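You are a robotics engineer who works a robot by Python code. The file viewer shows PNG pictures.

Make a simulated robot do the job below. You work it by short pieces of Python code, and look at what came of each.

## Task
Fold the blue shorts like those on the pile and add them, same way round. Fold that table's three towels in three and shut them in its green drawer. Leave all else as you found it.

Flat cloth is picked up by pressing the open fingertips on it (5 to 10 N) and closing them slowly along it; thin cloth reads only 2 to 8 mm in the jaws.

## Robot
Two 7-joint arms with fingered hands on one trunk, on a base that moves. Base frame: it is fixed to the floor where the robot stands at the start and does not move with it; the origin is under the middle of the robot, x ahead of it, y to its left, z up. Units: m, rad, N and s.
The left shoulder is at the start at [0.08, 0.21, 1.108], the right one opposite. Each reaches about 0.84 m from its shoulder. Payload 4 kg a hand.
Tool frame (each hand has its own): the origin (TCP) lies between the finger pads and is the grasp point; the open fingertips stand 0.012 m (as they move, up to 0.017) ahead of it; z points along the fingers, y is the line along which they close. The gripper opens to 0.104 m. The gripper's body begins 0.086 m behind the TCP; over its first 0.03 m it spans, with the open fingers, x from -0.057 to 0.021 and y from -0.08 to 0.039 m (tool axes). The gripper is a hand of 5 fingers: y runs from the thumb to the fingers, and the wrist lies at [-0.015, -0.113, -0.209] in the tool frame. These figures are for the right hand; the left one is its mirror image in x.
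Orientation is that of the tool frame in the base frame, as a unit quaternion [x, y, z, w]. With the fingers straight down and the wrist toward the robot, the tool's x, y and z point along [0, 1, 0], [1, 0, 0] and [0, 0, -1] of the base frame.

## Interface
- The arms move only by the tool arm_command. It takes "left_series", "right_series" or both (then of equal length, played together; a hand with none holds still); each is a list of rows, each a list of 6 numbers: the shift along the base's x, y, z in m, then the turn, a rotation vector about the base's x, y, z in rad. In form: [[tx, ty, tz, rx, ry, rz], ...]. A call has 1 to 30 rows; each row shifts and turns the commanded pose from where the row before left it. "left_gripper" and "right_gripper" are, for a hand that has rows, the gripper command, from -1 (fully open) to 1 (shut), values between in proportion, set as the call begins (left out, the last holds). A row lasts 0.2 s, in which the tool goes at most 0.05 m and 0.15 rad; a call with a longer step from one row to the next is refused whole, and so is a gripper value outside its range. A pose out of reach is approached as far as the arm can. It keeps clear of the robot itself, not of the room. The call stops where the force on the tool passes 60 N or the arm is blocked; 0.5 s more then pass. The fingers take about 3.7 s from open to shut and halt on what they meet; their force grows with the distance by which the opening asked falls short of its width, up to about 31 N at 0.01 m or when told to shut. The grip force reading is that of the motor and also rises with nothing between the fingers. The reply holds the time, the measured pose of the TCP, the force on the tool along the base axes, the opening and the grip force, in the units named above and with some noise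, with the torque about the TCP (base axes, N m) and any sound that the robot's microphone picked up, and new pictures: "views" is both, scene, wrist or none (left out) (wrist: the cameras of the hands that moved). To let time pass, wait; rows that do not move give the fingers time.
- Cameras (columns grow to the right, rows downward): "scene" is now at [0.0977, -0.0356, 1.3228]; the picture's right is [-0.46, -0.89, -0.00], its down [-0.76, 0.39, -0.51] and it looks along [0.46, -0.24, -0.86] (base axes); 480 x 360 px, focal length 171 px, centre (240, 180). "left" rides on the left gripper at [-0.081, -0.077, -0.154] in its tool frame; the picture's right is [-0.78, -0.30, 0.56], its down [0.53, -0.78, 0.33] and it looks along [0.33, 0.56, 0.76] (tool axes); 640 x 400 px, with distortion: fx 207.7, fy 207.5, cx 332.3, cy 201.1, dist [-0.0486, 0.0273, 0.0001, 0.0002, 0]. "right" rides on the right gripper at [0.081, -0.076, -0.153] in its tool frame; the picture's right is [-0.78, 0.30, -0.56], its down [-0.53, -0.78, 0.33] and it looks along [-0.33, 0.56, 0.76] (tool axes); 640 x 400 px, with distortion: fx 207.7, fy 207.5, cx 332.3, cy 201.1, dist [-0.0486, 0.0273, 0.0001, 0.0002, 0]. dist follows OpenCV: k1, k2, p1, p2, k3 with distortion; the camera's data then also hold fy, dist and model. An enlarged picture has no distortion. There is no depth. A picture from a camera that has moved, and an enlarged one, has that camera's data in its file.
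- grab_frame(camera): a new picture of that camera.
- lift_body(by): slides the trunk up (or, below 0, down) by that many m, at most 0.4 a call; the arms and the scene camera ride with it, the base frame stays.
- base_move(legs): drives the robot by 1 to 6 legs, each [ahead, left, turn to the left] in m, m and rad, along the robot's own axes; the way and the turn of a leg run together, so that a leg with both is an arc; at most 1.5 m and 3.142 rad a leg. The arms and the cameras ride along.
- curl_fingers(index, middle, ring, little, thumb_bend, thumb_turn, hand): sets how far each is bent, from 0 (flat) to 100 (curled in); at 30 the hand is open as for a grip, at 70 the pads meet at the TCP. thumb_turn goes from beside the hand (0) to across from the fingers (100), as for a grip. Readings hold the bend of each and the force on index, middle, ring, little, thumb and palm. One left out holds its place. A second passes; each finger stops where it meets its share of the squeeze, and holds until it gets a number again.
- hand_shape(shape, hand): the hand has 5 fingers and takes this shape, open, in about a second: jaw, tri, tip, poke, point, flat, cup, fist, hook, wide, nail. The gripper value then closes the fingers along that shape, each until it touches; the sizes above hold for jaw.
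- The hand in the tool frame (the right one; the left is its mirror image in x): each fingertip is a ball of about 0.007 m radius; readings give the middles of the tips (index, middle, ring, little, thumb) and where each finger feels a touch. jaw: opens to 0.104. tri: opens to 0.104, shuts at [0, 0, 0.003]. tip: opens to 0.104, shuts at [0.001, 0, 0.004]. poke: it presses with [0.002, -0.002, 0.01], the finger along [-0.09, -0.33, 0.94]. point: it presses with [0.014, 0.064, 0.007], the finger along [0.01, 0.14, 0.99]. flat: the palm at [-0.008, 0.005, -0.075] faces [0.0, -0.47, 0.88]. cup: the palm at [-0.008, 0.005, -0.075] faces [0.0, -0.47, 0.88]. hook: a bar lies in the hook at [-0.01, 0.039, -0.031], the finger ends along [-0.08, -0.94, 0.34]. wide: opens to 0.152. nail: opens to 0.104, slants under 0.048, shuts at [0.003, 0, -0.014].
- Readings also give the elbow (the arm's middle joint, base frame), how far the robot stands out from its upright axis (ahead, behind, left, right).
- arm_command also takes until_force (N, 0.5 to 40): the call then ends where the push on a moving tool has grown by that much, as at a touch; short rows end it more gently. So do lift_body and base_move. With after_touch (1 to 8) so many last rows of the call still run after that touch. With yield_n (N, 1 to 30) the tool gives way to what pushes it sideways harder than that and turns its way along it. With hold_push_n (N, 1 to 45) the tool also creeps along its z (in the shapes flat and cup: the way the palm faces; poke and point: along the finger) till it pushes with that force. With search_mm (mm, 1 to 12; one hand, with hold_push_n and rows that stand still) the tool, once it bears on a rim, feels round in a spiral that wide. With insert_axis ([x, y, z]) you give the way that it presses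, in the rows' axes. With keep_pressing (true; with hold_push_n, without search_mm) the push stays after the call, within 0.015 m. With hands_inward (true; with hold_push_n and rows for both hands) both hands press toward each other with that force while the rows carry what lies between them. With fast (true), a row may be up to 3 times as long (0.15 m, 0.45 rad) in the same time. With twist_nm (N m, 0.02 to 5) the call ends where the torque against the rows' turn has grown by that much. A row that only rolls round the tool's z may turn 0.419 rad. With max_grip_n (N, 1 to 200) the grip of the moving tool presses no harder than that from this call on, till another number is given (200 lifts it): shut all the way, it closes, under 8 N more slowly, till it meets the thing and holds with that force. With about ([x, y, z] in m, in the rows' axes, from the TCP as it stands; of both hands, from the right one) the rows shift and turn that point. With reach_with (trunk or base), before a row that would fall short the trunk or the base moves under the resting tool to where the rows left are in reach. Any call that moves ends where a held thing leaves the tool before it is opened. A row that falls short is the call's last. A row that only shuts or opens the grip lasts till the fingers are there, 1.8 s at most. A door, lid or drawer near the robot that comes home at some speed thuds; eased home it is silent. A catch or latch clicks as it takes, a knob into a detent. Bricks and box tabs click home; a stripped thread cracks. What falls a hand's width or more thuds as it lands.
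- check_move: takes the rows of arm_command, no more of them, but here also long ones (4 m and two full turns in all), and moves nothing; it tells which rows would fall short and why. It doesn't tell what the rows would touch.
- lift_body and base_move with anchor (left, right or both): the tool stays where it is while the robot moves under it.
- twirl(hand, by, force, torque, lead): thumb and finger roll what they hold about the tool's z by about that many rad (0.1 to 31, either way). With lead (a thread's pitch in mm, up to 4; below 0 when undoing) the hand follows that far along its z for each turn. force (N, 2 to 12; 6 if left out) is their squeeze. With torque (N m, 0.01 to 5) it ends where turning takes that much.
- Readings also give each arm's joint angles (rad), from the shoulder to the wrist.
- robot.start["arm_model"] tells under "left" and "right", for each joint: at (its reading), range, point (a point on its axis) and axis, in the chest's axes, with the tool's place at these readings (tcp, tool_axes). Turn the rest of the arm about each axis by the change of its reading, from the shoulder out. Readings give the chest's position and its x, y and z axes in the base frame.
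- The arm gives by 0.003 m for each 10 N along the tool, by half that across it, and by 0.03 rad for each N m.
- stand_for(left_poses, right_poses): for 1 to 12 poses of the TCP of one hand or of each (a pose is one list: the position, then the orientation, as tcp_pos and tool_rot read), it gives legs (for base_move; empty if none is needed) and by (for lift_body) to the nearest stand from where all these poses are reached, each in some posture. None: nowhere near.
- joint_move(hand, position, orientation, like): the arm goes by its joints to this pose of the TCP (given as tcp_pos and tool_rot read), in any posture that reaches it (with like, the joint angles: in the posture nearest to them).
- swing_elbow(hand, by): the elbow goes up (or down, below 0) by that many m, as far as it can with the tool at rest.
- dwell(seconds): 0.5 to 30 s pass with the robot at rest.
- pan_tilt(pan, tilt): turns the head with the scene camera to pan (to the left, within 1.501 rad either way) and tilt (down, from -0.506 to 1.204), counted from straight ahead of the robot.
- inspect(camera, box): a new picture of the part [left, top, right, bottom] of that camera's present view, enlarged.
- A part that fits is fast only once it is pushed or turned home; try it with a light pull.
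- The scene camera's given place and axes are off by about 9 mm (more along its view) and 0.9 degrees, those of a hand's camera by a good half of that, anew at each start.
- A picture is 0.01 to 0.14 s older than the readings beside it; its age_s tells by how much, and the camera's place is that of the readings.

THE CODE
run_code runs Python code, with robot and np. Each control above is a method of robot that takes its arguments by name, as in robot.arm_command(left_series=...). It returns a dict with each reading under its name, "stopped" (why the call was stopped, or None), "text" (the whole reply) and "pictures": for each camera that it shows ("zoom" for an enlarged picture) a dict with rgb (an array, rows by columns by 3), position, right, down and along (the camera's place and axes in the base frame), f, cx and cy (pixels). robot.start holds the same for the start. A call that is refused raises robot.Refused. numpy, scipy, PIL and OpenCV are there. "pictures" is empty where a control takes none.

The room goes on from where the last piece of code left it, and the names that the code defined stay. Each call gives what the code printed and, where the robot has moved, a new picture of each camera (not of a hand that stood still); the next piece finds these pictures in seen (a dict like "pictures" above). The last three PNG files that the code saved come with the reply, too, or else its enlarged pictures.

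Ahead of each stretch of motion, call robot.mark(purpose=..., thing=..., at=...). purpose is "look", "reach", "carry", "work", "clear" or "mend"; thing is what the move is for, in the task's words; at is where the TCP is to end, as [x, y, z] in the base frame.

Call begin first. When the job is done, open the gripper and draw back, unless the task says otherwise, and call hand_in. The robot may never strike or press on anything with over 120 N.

Request:
begin()

```text
The code runs in /workdir/runs/start0.
time: 0.0
left_tcp_pos: [0.3596, -0.0442, 0.8049]
left_tool_rot: [0.708, 0.706, 0.0, -0.001]
left_ft_force: [0.0, 0.0, 0.0]
left_moment: [0.0, 0.0, 0.0]
left_grip_width: 0.1037
left_grip_force: 0.3
left_shape: jaw
left_bend: [30.0, 30.0, 30.0, 30.0, 30.0, 97.0]
left_finger forces: [0.0, 0.0, 0.0, 0.0, 0.1, 0.1]
left_fingertips: [[-0.0061, 0.0582, 0.0027], [0.0114, 0.0592, 0.0042], [0.0285, 0.0602, 0.001], [0.0422, 0.0577, -0.0183], [-0.0008, -0.0589, 0.002]]
left_joint angles: [-1.415, 0.323, 0.525, 1.946, -0.648, -1.716, 0.609]
left_elbow: [0.082, 0.131, 0.818]
right_tcp_pos: [0.3155, -0.3853, 0.8334]
right_tool_rot: [0.707, 0.707, -0.001, -0.001]
right_ft_force: [0.0, 0.0, 0.0]
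right_moment: [0.0, 0.0, 0.0]
right_grip_width: 0.1037
right_grip_force: 0.1
right_shape: jaw
right_bend: [30.0, 30.0, 30.0, 30.0, 30.0, 97.0]
right_finger forces: [0.0, 0.0, 0.1, 0.0, 0.1, 0.0]
right_fingertips: [[0.0063, 0.0575, 0.0039], [-0.0111, 0.0595, 0.004], [-0.0283, 0.0582, -0.0004], [-0.0428, 0.0577, -0.0191], [-0.0002, -0.0596, 0.0015]]
right_joint angles: [1.707, 0.25, -0.771, 2.21, 0.7, -1.848, -0.525]
right_elbow: [0.058, -0.268, 0.814]
trunk travel left (down, up): [-0.483, 0.357]
robot x, y, heading: [-0.0011, 0.0027, 0.003]
stands out: [0.44, 0.27, 0.28, 0.45]
chest position: [0.0014, -0.0012, 1.1082]
chest axes: [[1.0, 0.0, -0.0012], [0.0, 1.0, 0.0011], [0.0012, -0.0011, 1.0]]
head pan, tilt: [-0.476, 1.03]
at 0 s; pictures: scene, right, left
```

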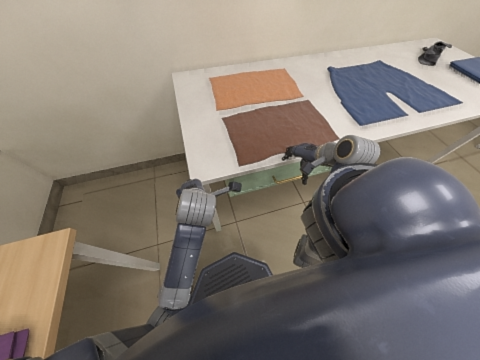

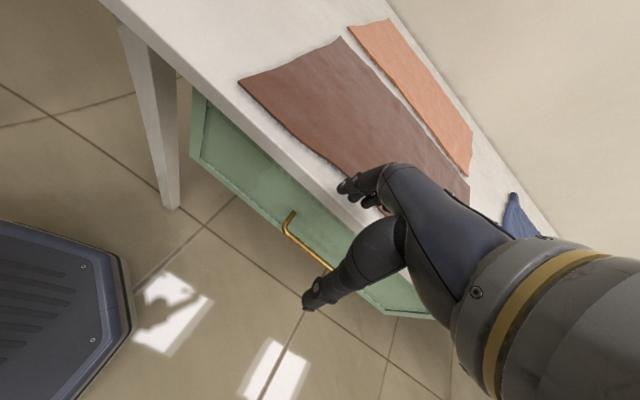

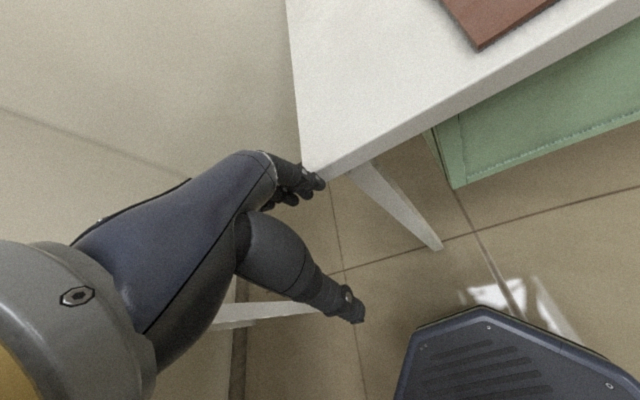

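```python
import numpy as np, cv2, json
from PIL import Image
s=robot.start
print(s.keys())
for k,v in s['pictures'].items():
    print(k,{a:(b if a!='rgb' else b.shape) for a,b in v.items()})
print(s['arm_model'])
r=robot.inspect(camera='scene',box=[160,20,480,260])
print(r['text'])
print({a:(b if a!='rgb' else b.shape) for a,b in r['pictures']['zoom'].items()})
```

```text
dict_keys(['stopped', 'text', 'time', 'left_tcp_pos', 'left_tool_rot', 'left_ft_force', 'left_moment', 'left_grip_width', 'left_grip_force', 'left_shape', 'left_bend', 'left_finger forces', 'left_fingertips', 'left_joint angles', 'left_elbow', 'right_tcp_pos', 'right_tool_rot', 'right_ft_force', 'right_moment', 'right_grip_width', 'right_grip_force', 'right_shape', 'right_bend', 'right_finger forces', 'right_fingertips', 'right_joint angles', 'right_elbow', 'trunk travel left (down, up)', 'robot x, y, heading', 'stands out', 'chest position', 'chest axes', 'head pan, tilt', 'pictures', 'arm_model'])
scene {'position': array([ 0.0977, -0.0356,  1.3228]), 'right': array([-4.591e-01, -8.884e-01, -4.000e-04]), 'down': array([-0.7622,  0.3942, -0.5135]), 'along': array([ 0.4563, -0.2354, -0.8581]), 'f': 171.3, 'cx': 240.0, 'cy': 180.0, 'age_s': 0.038, 'rgb': (360, 480, 3)}
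right {'position': array([ 0.239 , -0.3037,  0.9863]), 'right': array([ 0.2974, -0.7768,  0.5552]), 'down': array([-0.778 , -0.5343, -0.3306]), 'along': array([ 0.5534, -0.3337, -0.7632]), 'f': 207.7, 'cx': 332.3, 'cy': 201.1, 'fy': 207.5, 'dist': array([-0.0486,  0.0273,  0.0001,  0.0002,  0.    ]), 'model': 'radial', 'age_s': 0.033, 'rgb': (400, 640, 3)}
left {'position': array([ 0.2827, -0.1243,  0.9595]), 'right': array([-0.2986, -0.7748, -0.5573]), 'down': array([-0.7773,  0.5363, -0.3291]), 'along': array([ 0.5538,  0.335 , -0.7623]), 'f': 207.7, 'cx': 332.3, 'cy': 201.1, 'fy': 207.5, 'dist': array([-0.0486,  0.0273,  0.0001,  0.0002,  0.    ]), 'model': 'radial', 'age_s': 0.044, 'rgb': (400, 640, 3)}
{'left': {'at': [-1.41494, 0.32254, 0.525, 1.94587, -0.64717, -1.71479, 0.60895], 'range': [[-1.8675, 1.8675], [-1.15192, 2.16421], [-2.56563, 2.56563], [0.03491, 2.56563], [-2.86234, 2.86234], [-2.00713, 2.00713], [-3.00197, 3.00197]], 'point': [[0.0785, 0.2113, 0.07], [0.0786, 0.2112, 0.0], [0.0832, 0.1829, -0.0854], [0.0813, 0.1316, -0.29], [0.1296, 0.0884, -0.2164], [0.2439, -0.0272, -0.0931], [0.2861, -0.0273, -0.149]], 'axis': [[-0.0012, 0.0011, 1.0], [-0.9879, -0.1552, -0.0011], [-0.0504, 0.3143, 0.948], [-0.7813, -0.6037, 0.1586], [-0.5604, 0.5666, -0.604], [-0.4576, -0.8198, -0.3444], [-0.6027, 0.0011, 0.798]], 'slides': [False, False, False, False, False, False, False], 'tcp': [0.3576, -0.0424, -0.3022], 'tool_axes': [[0.0013, 1.0, -0.0004], [1.0, -0.0013, 0.0011], [0.0011, -0.0004, -1.0]]}, 'right': {'at': [1.70728, 0.24941, -0.77126, 2.21011, 0.70058, -1.84918, -0.52622], 'range': [[-1.8675, 1.8675], [-1.15192, 2.16421], [-2.56563, 2.56563], [0.03491, 2.56563], [-2.86234, 2.86234], [-2.00713, 2.00713], [-3.00197, 3.00197]], 'point': [[0.0785, -0.2087, 0.0704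], [0.0786, -0.2088, 0.0004], [0.0757, -0.2309, -0.0868], [0.057, -0.2668, -0.2938], [0.0982, -0.2998, -0.2111], [0.1997, -0.3981, -0.064], [0.2419, -0.3982, -0.1198]], 'axis': [[0.0012, -0.0011, -1.0], [-0.9907, 0.136, -0.0014], [-0.0324, -0.2455, -0.9688], [-0.8025, -0.5715, 0.1717], [0.4975, -0.4819, 0.7213], [-0.4011, -0.865, -0.3013], [0.6028, -0.0016, -0.7979]], 'slides': [False, False, False, False, False, False, False], 'tcp': [0.3134, -0.3835, -0.2731], 'tool_axes': [[0.0005, 1.0, -0.0017], [1.0, -0.0005, 0.0013], [0.0013, -0.0017, -1.0]]}}
1.50 times; it has an f, cx and cy of its own
{'position': array([ 0.0977, -0.0356,  1.3228]), 'right': array([-4.591e-01, -8.884e-01, -4.000e-04]), 'down': array([-0.7622,  0.3942, -0.5135]), 'along': array([ 0.4563, -0.2354, -0.8581]), 'f': 256.9, 'cx': 120.0, 'cy': 240.0, 'age_s': 0.038, 'rgb': (360, 480, 3)}
at 0 s; pictures: 002_zoom.png
```

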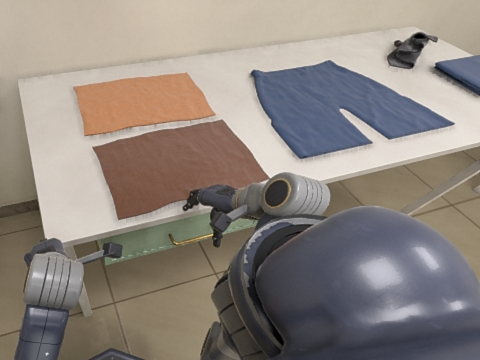

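```python
robot.mark(purpose='look',thing='table with shorts, pile and towels',at=[0.3155,-0.3853,0.8334])
r=robot.pan_tilt(pan=-1.05,tilt=0.6)
print(r['text'])
P1=r['pictures']['scene']
def save(p,name,scale=2):
    im=Image.fromarray(np.asarray(p['rgb']).astype(np.uint8))
    if scale!=1: im=im.resize((int(im.width*scale),int(im.height*scale)),Image.LANCZOS)
    im.save(name)
save(P1,'p1.png')
```

```text
time: 1.4
left_tcp_pos: [0.3596, -0.0446, 0.8044]
left_tool_rot: [0.708, 0.706, 0.001, -0.002]
left_ft_force: [0.1, 0.0, -0.3]
left_moment: [0.05, 0.0, 0.04]
left_grip_width: 0.1037
left_grip_force: 0.0
left_shape: jaw
left_bend: [30.0, 30.0, 30.0, 30.0, 30.0, 97.0]
left_finger forces: [0.1, 0.0, 0.0, 0.1, 0.1, 0.0]
left_fingertips: [[-0.0061, 0.0582, 0.0027], [0.0114, 0.0592, 0.0042], [0.0285, 0.0602, 0.001], [0.0422, 0.0577, -0.0183], [-0.0008, -0.0589, 0.002]]
left_joint angles: [-1.415, 0.323, 0.525, 1.943, -0.648, -1.714, 0.609]
left_elbow: [0.082, 0.13, 0.818]
right_tcp_pos: [0.3155, -0.3857, 0.8336]
right_tool_rot: [0.707, 0.707, 0.0, -0.001]
right_ft_force: [0.2, -0.2, 0.0]
right_moment: [0.04, 0.1, 0.04]
right_grip_width: 0.1037
right_grip_force: 0.1
right_shape: jaw
right_bend: [30.0, 30.0, 30.0, 30.0, 30.0, 97.0]
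right_finger forces: [0.1, 0.1, 0.0, 0.0, 0.0, 0.1]
right_fingertips: [[0.0063, 0.0575, 0.0039], [-0.0111, 0.0595, 0.004], [-0.0283, 0.0582, -0.0004], [-0.0428, 0.0577, -0.0191], [-0.0002, -0.0596, 0.0015]]
right_joint angles: [1.705, 0.253, -0.77, 2.208, 0.703, -1.85, -0.524]
right_elbow: [0.058, -0.269, 0.814]
trunk travel left (down, up): [-0.483, 0.357]
robot x, y, heading: [-0.0011, 0.0027, 0.003]
stands out: [0.44, 0.27, 0.28, 0.45]
chest position: [0.0014, -0.0013, 1.1082]
chest axes: [[1.0, 0.0, -0.0012], [0.0, 1.0, 0.0011], [0.0012, -0.0011, 1.0]]
head pan, tilt: [-1.051, 0.6]
at 1 s; pictures: scene, p1.png
```

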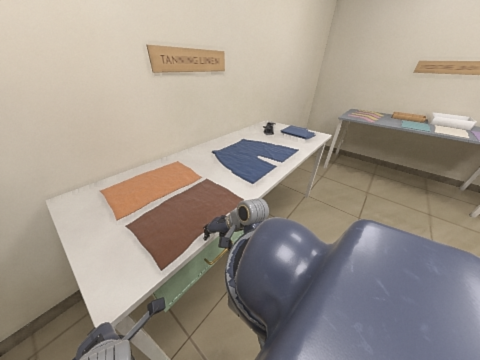

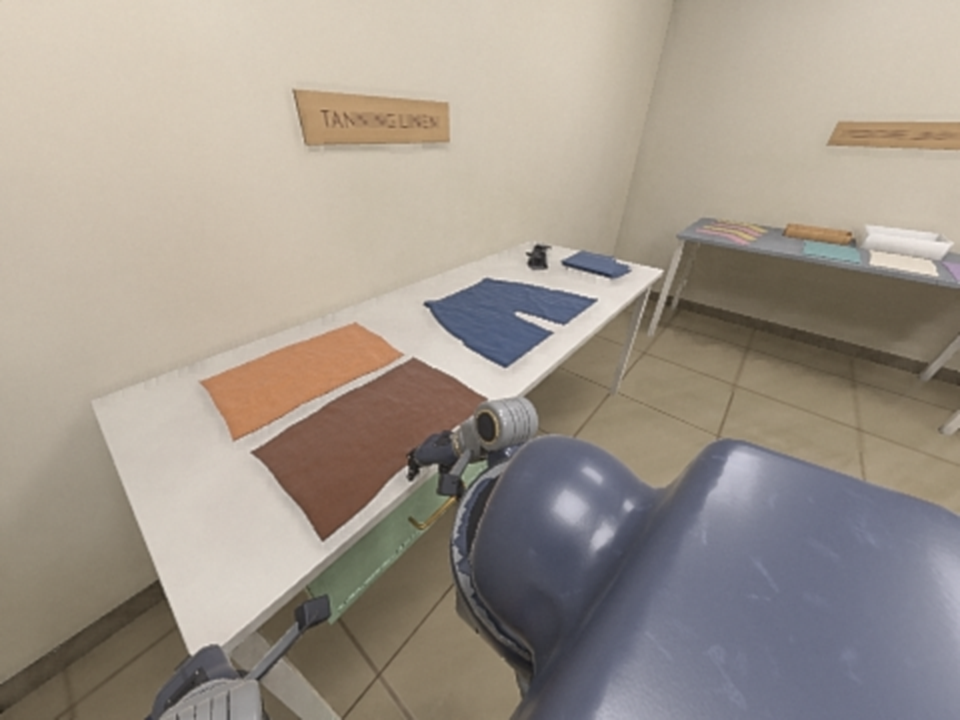

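```python
def zoom(cam,box,name,scale=2):
    r=robot.inspect(camera=cam,box=box)
    p=r['pictures']['zoom']
    save(p,name,scale)
    return p
Z1=zoom('scene',[250,105,330,165],'z1.png')
Z2=zoom('scene',[335,80,480,180],'z2.png')
Z3=zoom('scene',[90,110,330,290],'z3.png')
print({k:v for k,v in P1.items() if k!='rgb'})
```

```text
{'position': array([ 0.0808, -0.0875,  1.3606]), 'right': array([-8.679e-01, -4.967e-01,  5.000e-04]), 'down': array([-0.2815,  0.4911, -0.8244]), 'along': array([ 0.4092, -0.7156, -0.5661]), 'f': 171.3, 'cx': 240.0, 'cy': 180.0, 'age_s': 0.051}
at 1 s; pictures: z1.png, z2.png, z3.png
```

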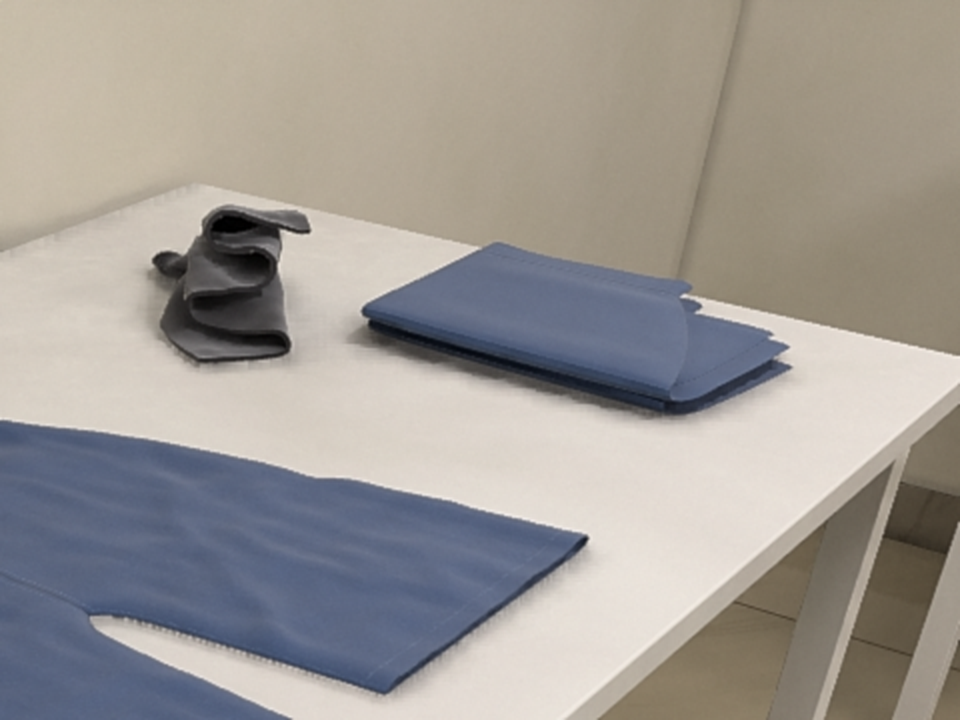

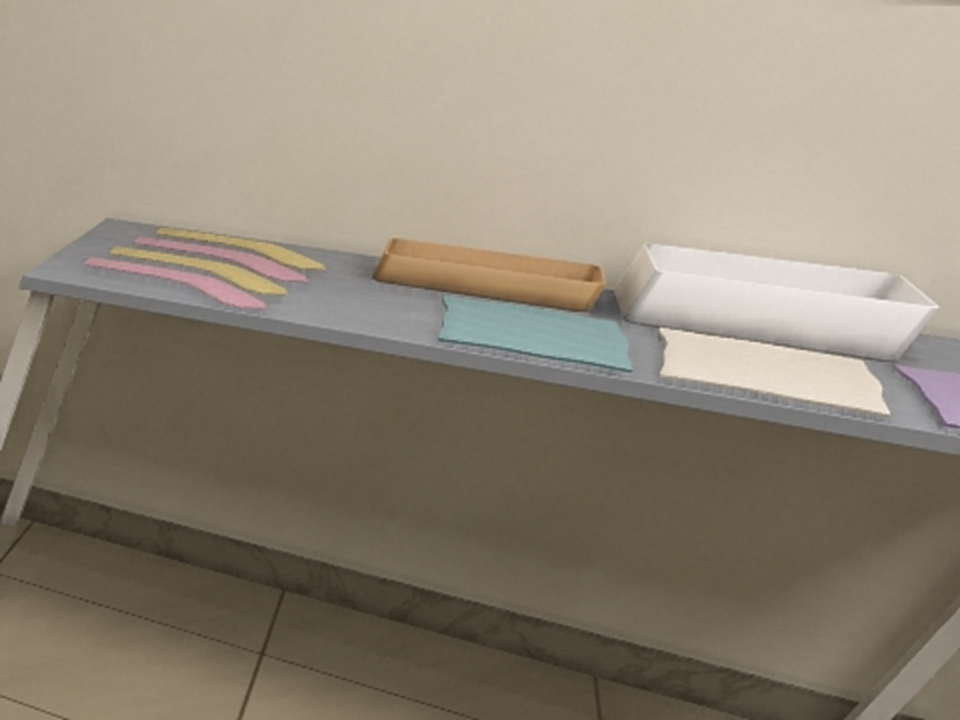

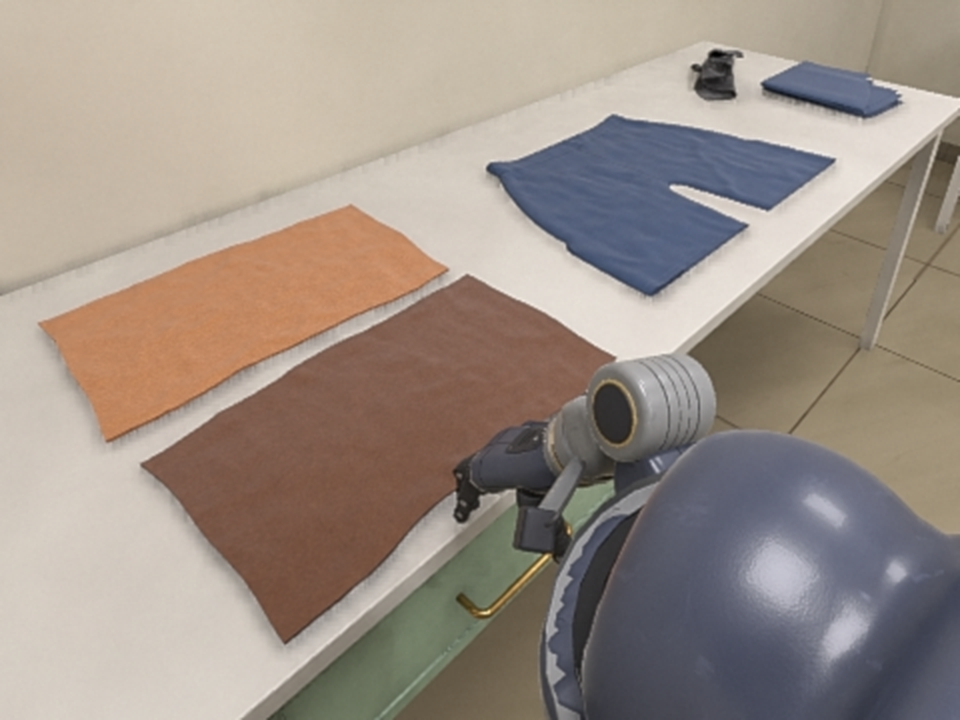

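```python
def ray(p,u,v):
    fx=p['f']; fy=p.get('fy',fx)
    if 'dist' in p and p['dist'] is not None:
        K=np.array([[fx,0,p['cx']],[0,fy,p['cy']],[0,0,1.]])
        xy=cv2.undistortPoints(np.array([[[u,v]]],float),K,np.array(p['dist'],float))[0,0]
    else:
        xy=np.array([(u-p['cx'])/fx,(v-p['cy'])/fy])
    d=xy[0]*np.array(p['right'])+xy[1]*np.array(p['down'])+np.array(p['along'])
    return np.array(p['position']),d/np.linalg.norm(d)
def onz(p,u,v,z):
    o,d=ray(p,u,v); return o+d*(z-o[2])/d[2]
def tri(*obs):
    A=np.zeros((3,3));b=np.zeros(3);R=[]
    for p,u,v in obs:
        o,d=ray(p,u,v);M=np.eye(3)-np.outer(d,d);A+=M;b+=M@o;R.append((M,o))
    x=np.linalg.solve(A,b)
    return x,[float(np.linalg.norm(M@(x-o))) for M,o in R]
def proj(p,X):
    X=np.atleast_2d(np.array(X,float))-np.array(p['position'])
    x=X@np.array(p['right']);y=X@np.array(p['down']);z=X@np.array(p['along'])
    zz=np.where(z>1e-3,z,np.nan)
    x=x/zz;y=y/zz
    if 'dist' in p and p['dist'] is not None:
        k1,k2,p1,p2,k3=p['dist'];r2=x*x+y*y
        f=1+k1*r2+k2*r2*r2+k3*r2**3
        x,y=x*f+2*p1*x*y+p2*(r2+2*x*x),y*f+p1*(r2+2*y*y)+2*p2*x*y
    return np.stack([x*p['f']+p['cx'],y*p.get('fy',p['f'])+p['cy']],1)
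np.set_printoptions(precision=4,suppress=True)
S0=robot.start['pictures']['scene'];R0=robot.start['pictures']['right'];L0=robot.start['pictures']['left']
print('brown near-left',tri((S0,239,166),(R0,237.5,82),(L0,478,50),(Z3,287/2,641/2)))
print('brown far-left',tri((S0,222,118),(R0,340,36),(Z3,141/2,465/2)))
print('orange near-left',tri((S0,216.5,110),(R0,347,27),(Z3,108/2,440/2)))
print('orange far-left',tri((S0,209,77),(R0,388,18.5),(Z3,39/2,324/2)))
print('orange near-right',tri((S0,303,96),(R0,470,177),(Z3,448/2,269/2)))
print('handle left end',tri((R0,292,213),(Z3,462/2,598/2)))
print('handle left bend',tri((R0,285,230),(Z3,480/2,612/2)))
```

```text
brown near-left (array([ 0.4426, -0.2197,  0.7959]), [0.014787701018535689, 0.00541106592897795, 0.012662135982649482, 0.008308366595099391])
brown far-left (array([ 0.7385, -0.2699,  0.7845]), [0.010696014041425998, 0.005542802465838251, 0.0067518139355556995])
orange near-left (array([ 0.8039, -0.2704,  0.7837]), [0.00996914194287871, 0.0032209652954405307, 0.00722030195329119])
orange far-left (array([ 1.0906, -0.3443,  0.7851]), [0.007792426388114971, 0.0017628165390514666, 0.006982000503784557])
orange near-right (array([ 0.6718, -0.6958,  0.8072]), [0.011411388878259182, 0.010830875462067317, 0.010848293570708581])
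handle left end (array([ 0.4413, -0.3983,  0.5963]), [0.004291279650818856, 0.004291279650818928])
handle left bend (array([ 0.4086, -0.3997,  0.5912]), [0.010085625272104168, 0.010085625272104179])
at 1 s; pictures: none, as the robot has not moved
```

```python
print(tri((R0,237.5,82),(L0,478,50)))
print(tri((S0,239,166),(L0,478,50)))
print(tri((S0,239,166),(R0,237.5,82)))
print(tri((Z3,287/2,641/2),(L0,478,50)))
print(tri((Z3,287/2,641/2),(R0,237.5,82)))
ZR=zoom('right',[180,0,480,225],'zr.png')
ZL=zoom('left',[280,0,640,270],'zl.png')
print({k:v for k,v in ZR.items() if k!='rgb'},ZR['rgb'].shape)
print({k:v for k,v in ZL.items() if k!='rgb'},ZL['rgb'].shape)
save(S0,'s0.png',3)
```

```text
(array([ 0.4347, -0.228 ,  0.8038]), [0.0027445049273164463, 0.0027445049273167057])
(array([ 0.3889, -0.1886,  0.859 ]), [0.006196540839193347, 0.006196540839193372])
(array([ 0.4545, -0.2155,  0.7739]), [0.00578710222528485, 0.0057871022252848625])
(array([ 0.4277, -0.2146,  0.8223]), [0.006916749518319072, 0.0069167495183189865])
(array([ 0.4593, -0.2194,  0.78  ]), [0.002700003909987694, 0.0027000039099877786])
{'position': array([ 0.2391, -0.3043,  0.9865]), 'right': array([ 0.2983, -0.7771,  0.5543]), 'down': array([-0.7783, -0.5342, -0.3301]), 'along': array([ 0.5525, -0.3329, -0.7641]), 'f': 358.1, 'cx': 324.1, 'cy': 354.6, 'age_s': 0.046} (397, 640, 3)
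{'position': array([ 0.2829, -0.1249,  0.9591]), 'right': array([-0.299 , -0.7743, -0.5577]), 'down': array([-0.7777,  0.5364, -0.3279]), 'along': array([ 0.5531,  0.3356, -0.7626]), 'f': 298.9, 'cx': 155.4, 'cy': 295.8, 'age_s': 0.024} (397, 640, 3)
at 1 s; pictures: zr.png, zl.png, s0.png
```

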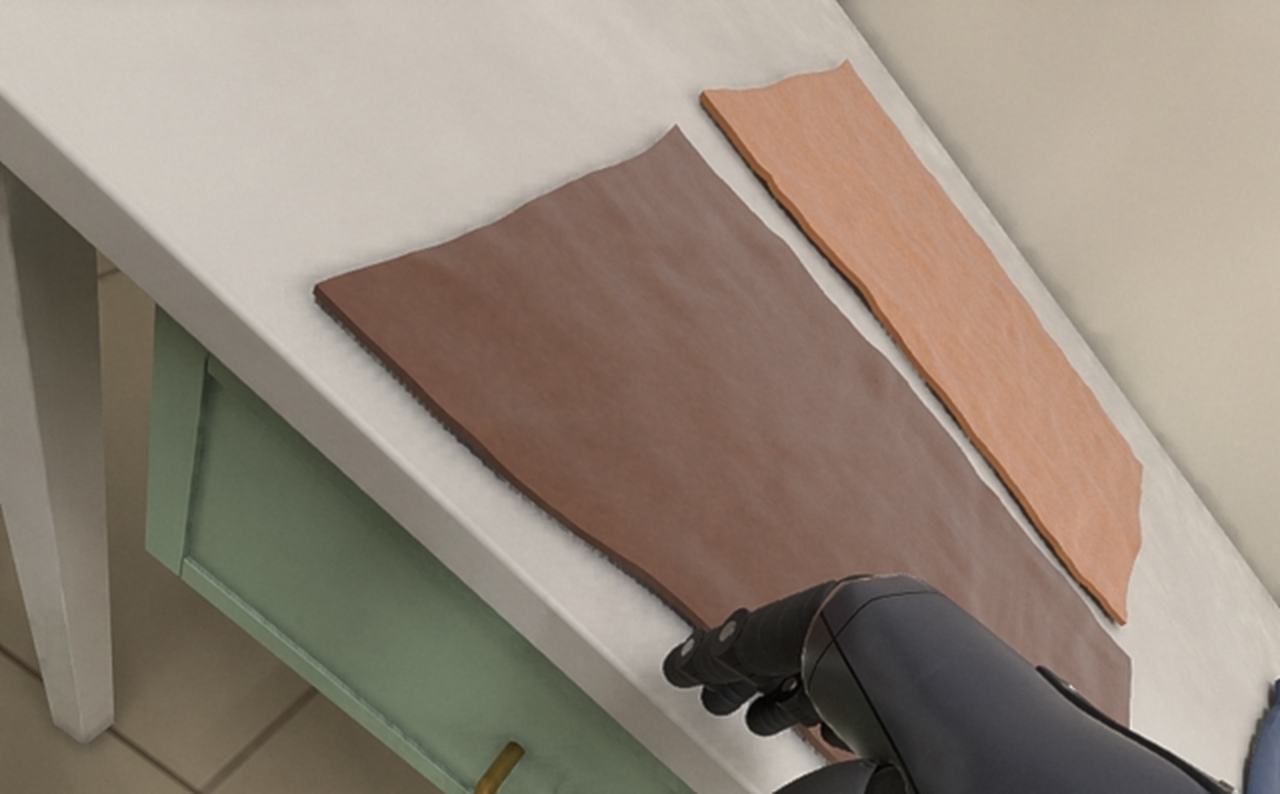

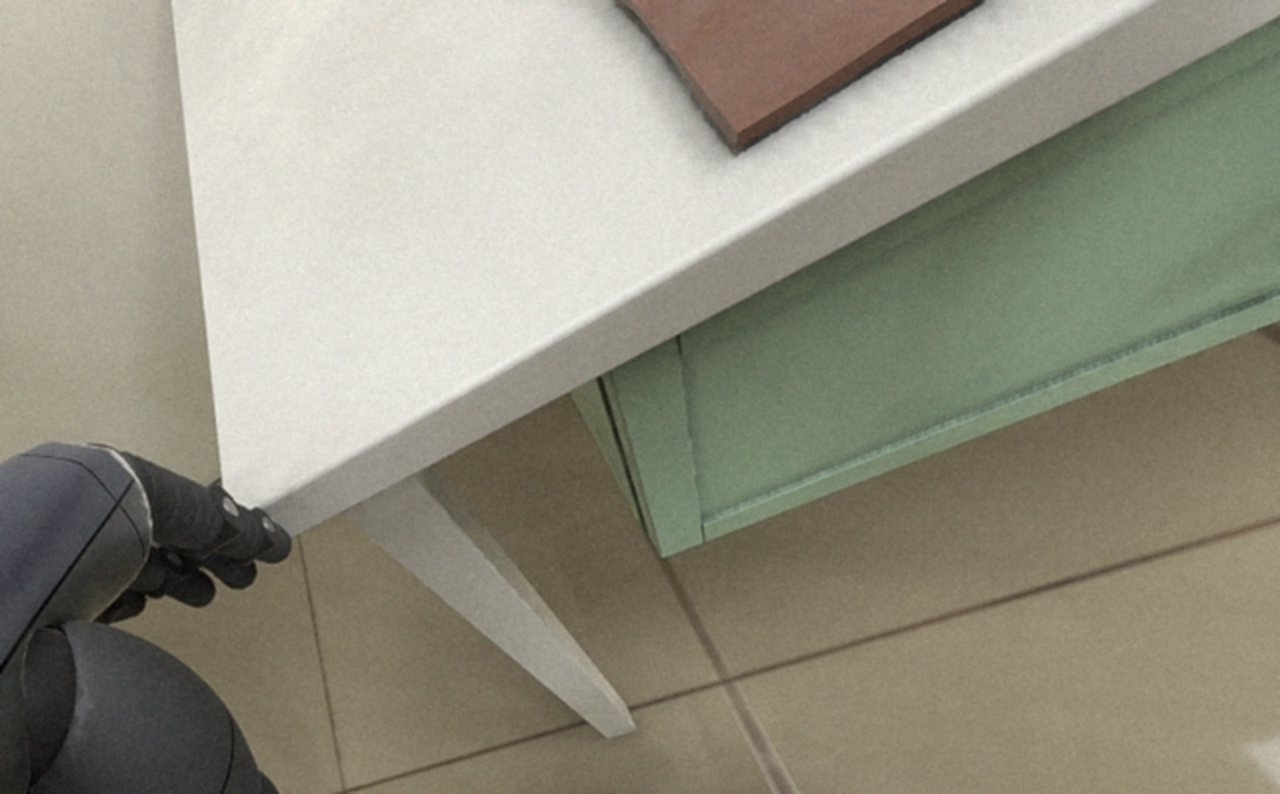

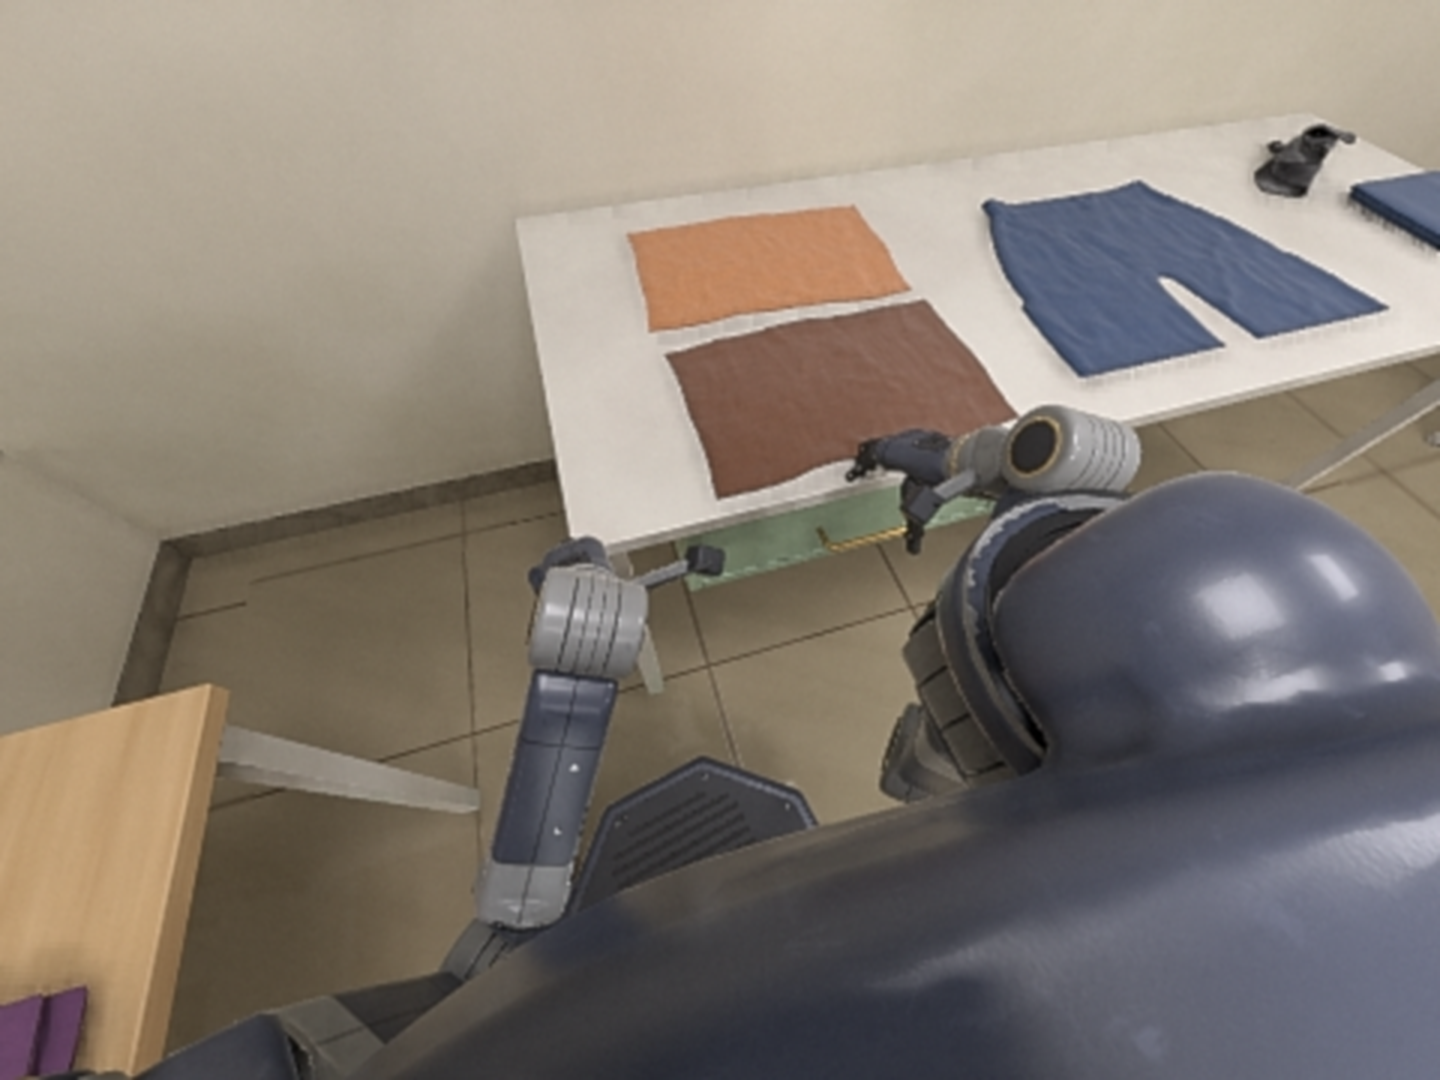

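```python
def ortho(p,z,xr,yr,res=0.002,org=(0,0),ang=0.0,grid=0.1,name=None):
    # rows: local x decreasing downward ; cols: local y decreasing to the right
    xs=np.arange(xr[1],xr[0],-res);ys=np.arange(yr[1],yr[0],-res)
    X,Y=np.meshgrid(xs,ys,indexing='ij')
    c,s=np.cos(ang),np.sin(ang)
    W=np.stack([org[0]+c*X-s*Y,org[1]+s*X+c*Y,np.full_like(X,z)],-1).reshape(-1,3)
    uv=np.nan_to_num(proj(p,W),nan=-100).reshape(len(xs),len(ys),2).astype(np.float32)
    im=cv2.remap(np.ascontiguousarray(p['rgb']).astype(np.uint8),uv[...,0]-0.5,uv[...,1]-0.5,cv2.INTER_CUBIC)
    if grid:
        ov=im.copy()
        for x in np.arange(np.ceil(xr[0]/grid)*grid,xr[1],grid):
            r=int(round((xr[1]-x)/res));cv2.line(ov,(0,r),(im.shape[1],r),(0,255,0),1)
            cv2.putText(im,'%.2f'%x,(2,r-2),0,0.4,(255,0,0),1);cv2.putText(ov,'%.2f'%x,(2,r-2),0,0.4,(255,0,0),1)
        for y in np.arange(np.ceil(yr[0]/grid)*grid,yr[1],grid):
            cc=int(round((yr[1]-y)/res));cv2.line(ov,(cc,0),(cc,im.shape[0]),(0,255,0),1)
            cv2.putText(im,'%.2f'%y,(cc+2,12),0,0.4,(255,0,0),1);cv2.putText(ov,'%.2f'%y,(cc+2,12),0,0.4,(255,0,0),1)
        im=cv2.addWeighted(im,0.7,ov,0.3,0)
    if name: Image.fromarray(im).save(name)
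    return im
ortho(P1,0.785,(-0.2,1.4),(-2.4,0.2),name='o1.png')
ortho(S0,0.785,(-0.2,1.4),(-2.4,0.2),name='o0.png')
for uv in [(517/3,217/3),(571/3,545/3),(1307/3,113/3),(1440/3,345/3)]: print(onz(S0,*uv,0.785))
for uv in [(92/2,402/2),(533/2,241/2),(664/2,269/2),(215/2,650/2)]: print(onz(P1,*uv,0.785))
for uv in [(255/2,512/2),(1150/2,0)]: print(onz(ZL,*uv,0.785))
for uv in [(0/2,93/2),(740/2,790/2)]: print(onz(ZR,*uv,0.785))
```

```text
[ 1.2199 -0.1685  0.785 ]
[ 0.4604 -0.0194  0.785 ]
[ 0.8015 -2.0002  0.785 ]
[ 0.1806 -1.3559  0.785 ]
[ 1.2511 -0.1676  0.785 ]
[ 0.8479 -2.0695  0.785 ]
[ 0.1104 -1.9342  0.785 ]
[ 0.4642 -0.0491  0.785 ]
[ 0.4616 -0.0371  0.785 ]
[ 0.4117 -0.3077  0.785 ]
[ 0.4345 -0.1339  0.785 ]
[ 0.3779 -0.4403  0.785 ]
at 1 s; pictures: o1.png, o0.png
```

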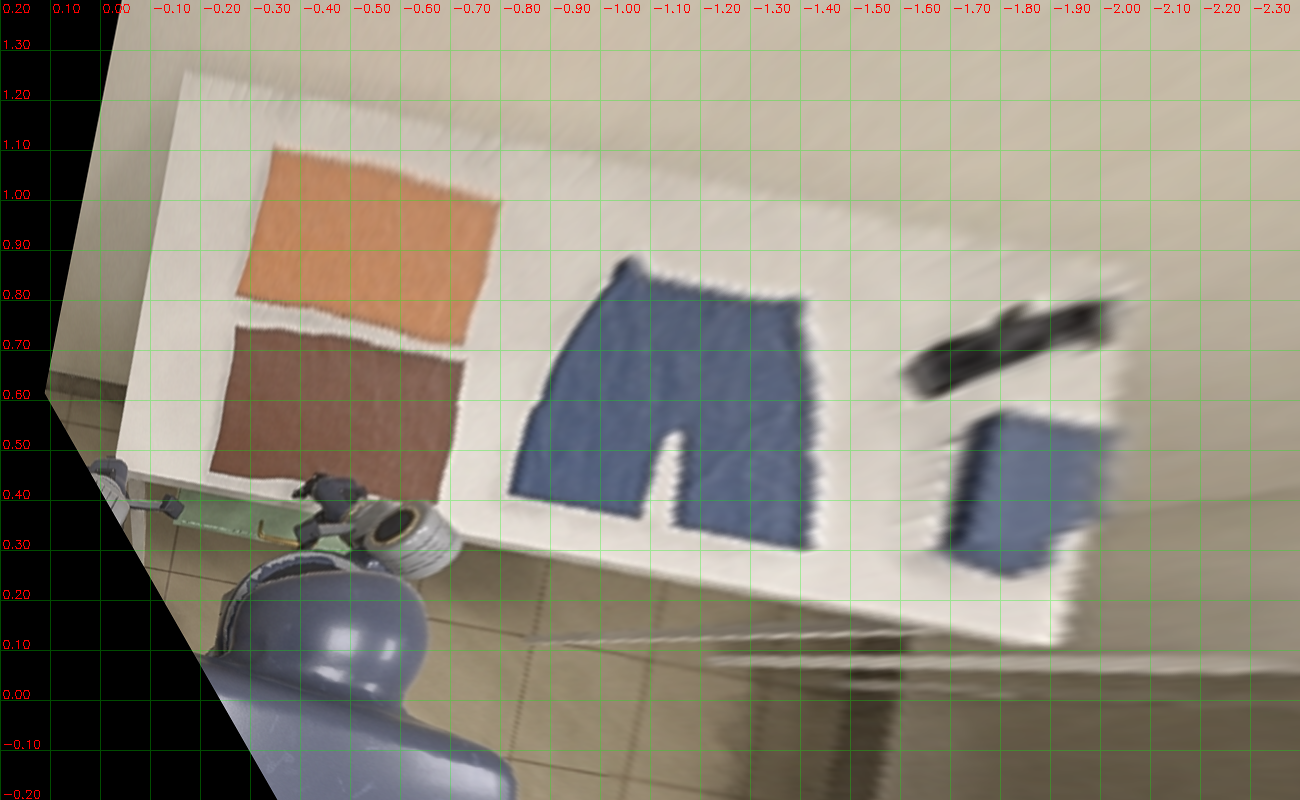

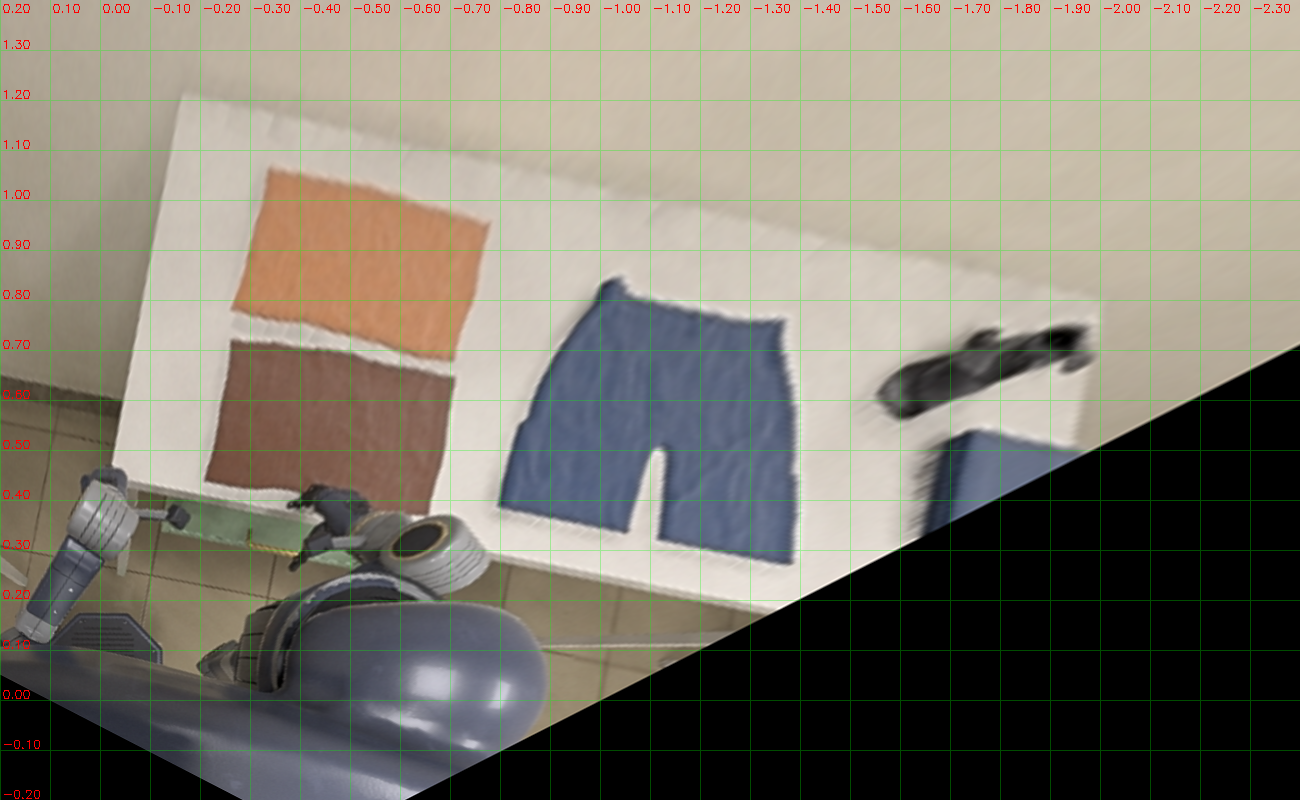

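```python
for uv in [(400/3,1030/3),(570/3,910/3),(800/3,830/3),(1000/3,780/3)]:
    print([onz(S0,*uv,z)[:2] for z in (1.17,0.79,0.55,0.25)])
for uv in [(700/3,758/3),(610/3,805/3),(795/3,787/3)]:
    print('base',[onz(S0,*uv,z)[:2] for z in (0.35,0.25,0.15)])
print(tri((S0,700/3,758/3),(L0,480,307)),tri((S0,610/3,805/3),(L0,417,328)))
robot.mark(purpose='reach',thing='blue shorts',at=[0.3596,-0.0446,0.945])
r=robot.lift_body(by=0.14)
def st(r,full=False):
    print('t',r['time'],'stopped',r['stopped'],'base',r['robot x, y, heading'],'chest z',r['chest position'][2])
    for h in ('left','right'):
        print(' ',h,'pos',r[h+'_tcp_pos'],'F',r[h+'_ft_force'],'w',r[h+'_grip_width'],'gf',r[h+'_grip_force'],'ff',r[h+'_finger forces'],'elb',r[h+'_elbow'])
        if full: print('     rot',r[h+'_tool_rot'],'q',r[h+'_joint angles'],'bend',r[h+'_bend'])
    ex=[l for l in r['text'].split('\n') if not l.startswith(('left_','right_','time','trunk travel','robot x','stands out','chest ','head pan'))]
    if ex: print('  >>',ex)
st(r,True)
P2=robot.grab_frame(camera='scene')['pictures']['scene']
R2=robot.grab_frame(camera='right')['pictures']['right']
L2=robot.grab_frame(camera='left')['pictures']['left']
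```

```text
[array([0.0994, 0.0431]), array([0.1038, 0.2387]), array([0.1065, 0.3622]), array([0.11  , 0.5167])]
[array([0.1029, 0.0027]), array([0.1157, 0.0979]), array([0.1238, 0.1581]), array([0.134 , 0.2333])]
[array([ 0.0917, -0.0557]), array([ 0.0767, -0.1058]), array([ 0.0672, -0.1374]), array([ 0.0554, -0.1769])]
[array([ 0.0769, -0.1101]), array([ 0.025 , -0.2953]), array([-0.0077, -0.4123]), array([-0.0486, -0.5586])]
base [array([ 0.2341, -0.066 ]), array([ 0.2481, -0.0691]), array([ 0.2621, -0.0722])]
base [array([0.2376, 0.1013]), array([0.252 , 0.1154]), array([0.2664, 0.1295])]
base [array([ 0.1179, -0.1902]), array([ 0.12  , -0.2061]), array([ 0.1221, -0.222 ])]
(array([ 0.2491, -0.0828,  0.2103]), [0.01327239737725987, 0.013272397377259862]) (array([0.255 , 0.1159, 0.1695]), [0.013628127874366913, 0.01362812787436687])
t 3.6 stopped None base [-0.0011, 0.0027, 0.003] chest z 1.2483
  left pos [0.36, -0.0441, 0.9443] F [0.5, 1.5, -0.3] w 0.1037 gf 0.0 ff [0.1, 0.0, 0.0, 0.0, 0.0, 0.0] elb [0.082, 0.131, 0.958]
     rot [0.708, 0.706, 0.0, -0.002] q [-1.414, 0.321, 0.525, 1.944, -0.646, -1.714, 0.609] bend [30.0, 30.0, 30.0, 30.0, 30.0, 97.0]
  right pos [0.3154, -0.3854, 0.9725] F [1.1, 1.4, -0.4] w 0.1037 gf 0.0 ff [0.0, 0.0, 0.1, 0.0, 0.0, 0.1] elb [0.058, -0.267, 0.954]
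     rot [0.707, 0.707, -0.001, -0.002] q [1.71, 0.246, -0.775, 2.21, 0.7, -1.848, -0.529] bend [30.0, 30.0, 30.0, 30.0, 30.0, 97.0]
at 4 s; pictures: scene, right, left
```

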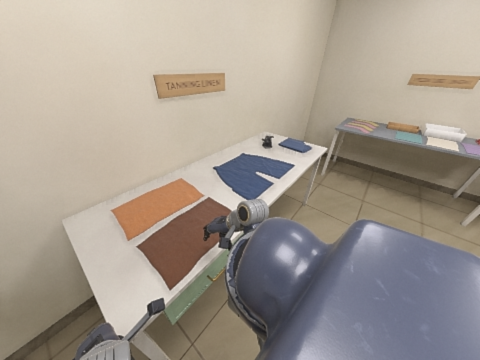

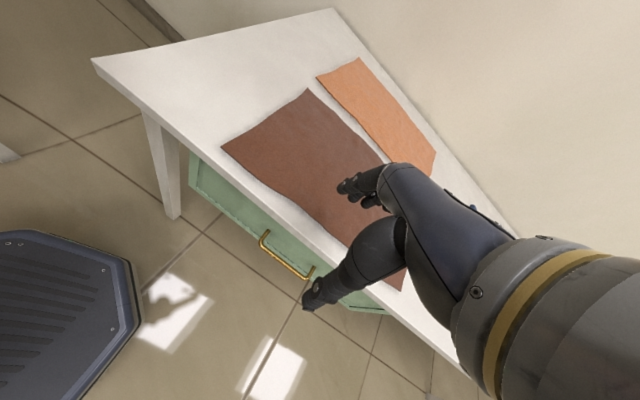

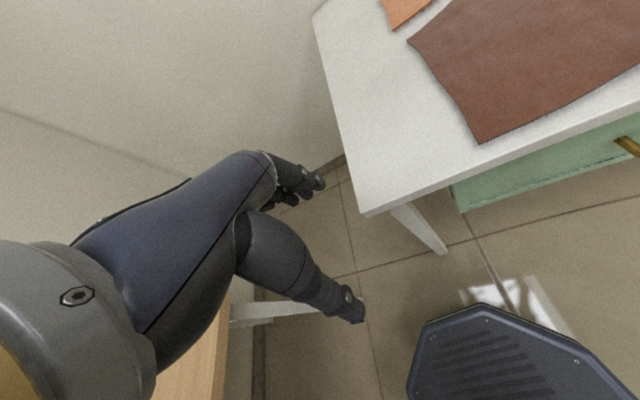

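```python
ZR2=zoom('right',[80,0,460,330],'zr2.png')
ZL2=zoom('left',[300,0,640,270],'zl2.png')
ZS2=zoom('scene',[50,125,330,335],'zs2.png',3)
print(ZR2['rgb'].shape,ZL2['rgb'].shape,ZS2['rgb'].shape)
```

```text
(397, 640, 3) (397, 640, 3) (360, 480, 3)
at 4 s; pictures: zr2.png, zl2.png, zs2.png
```

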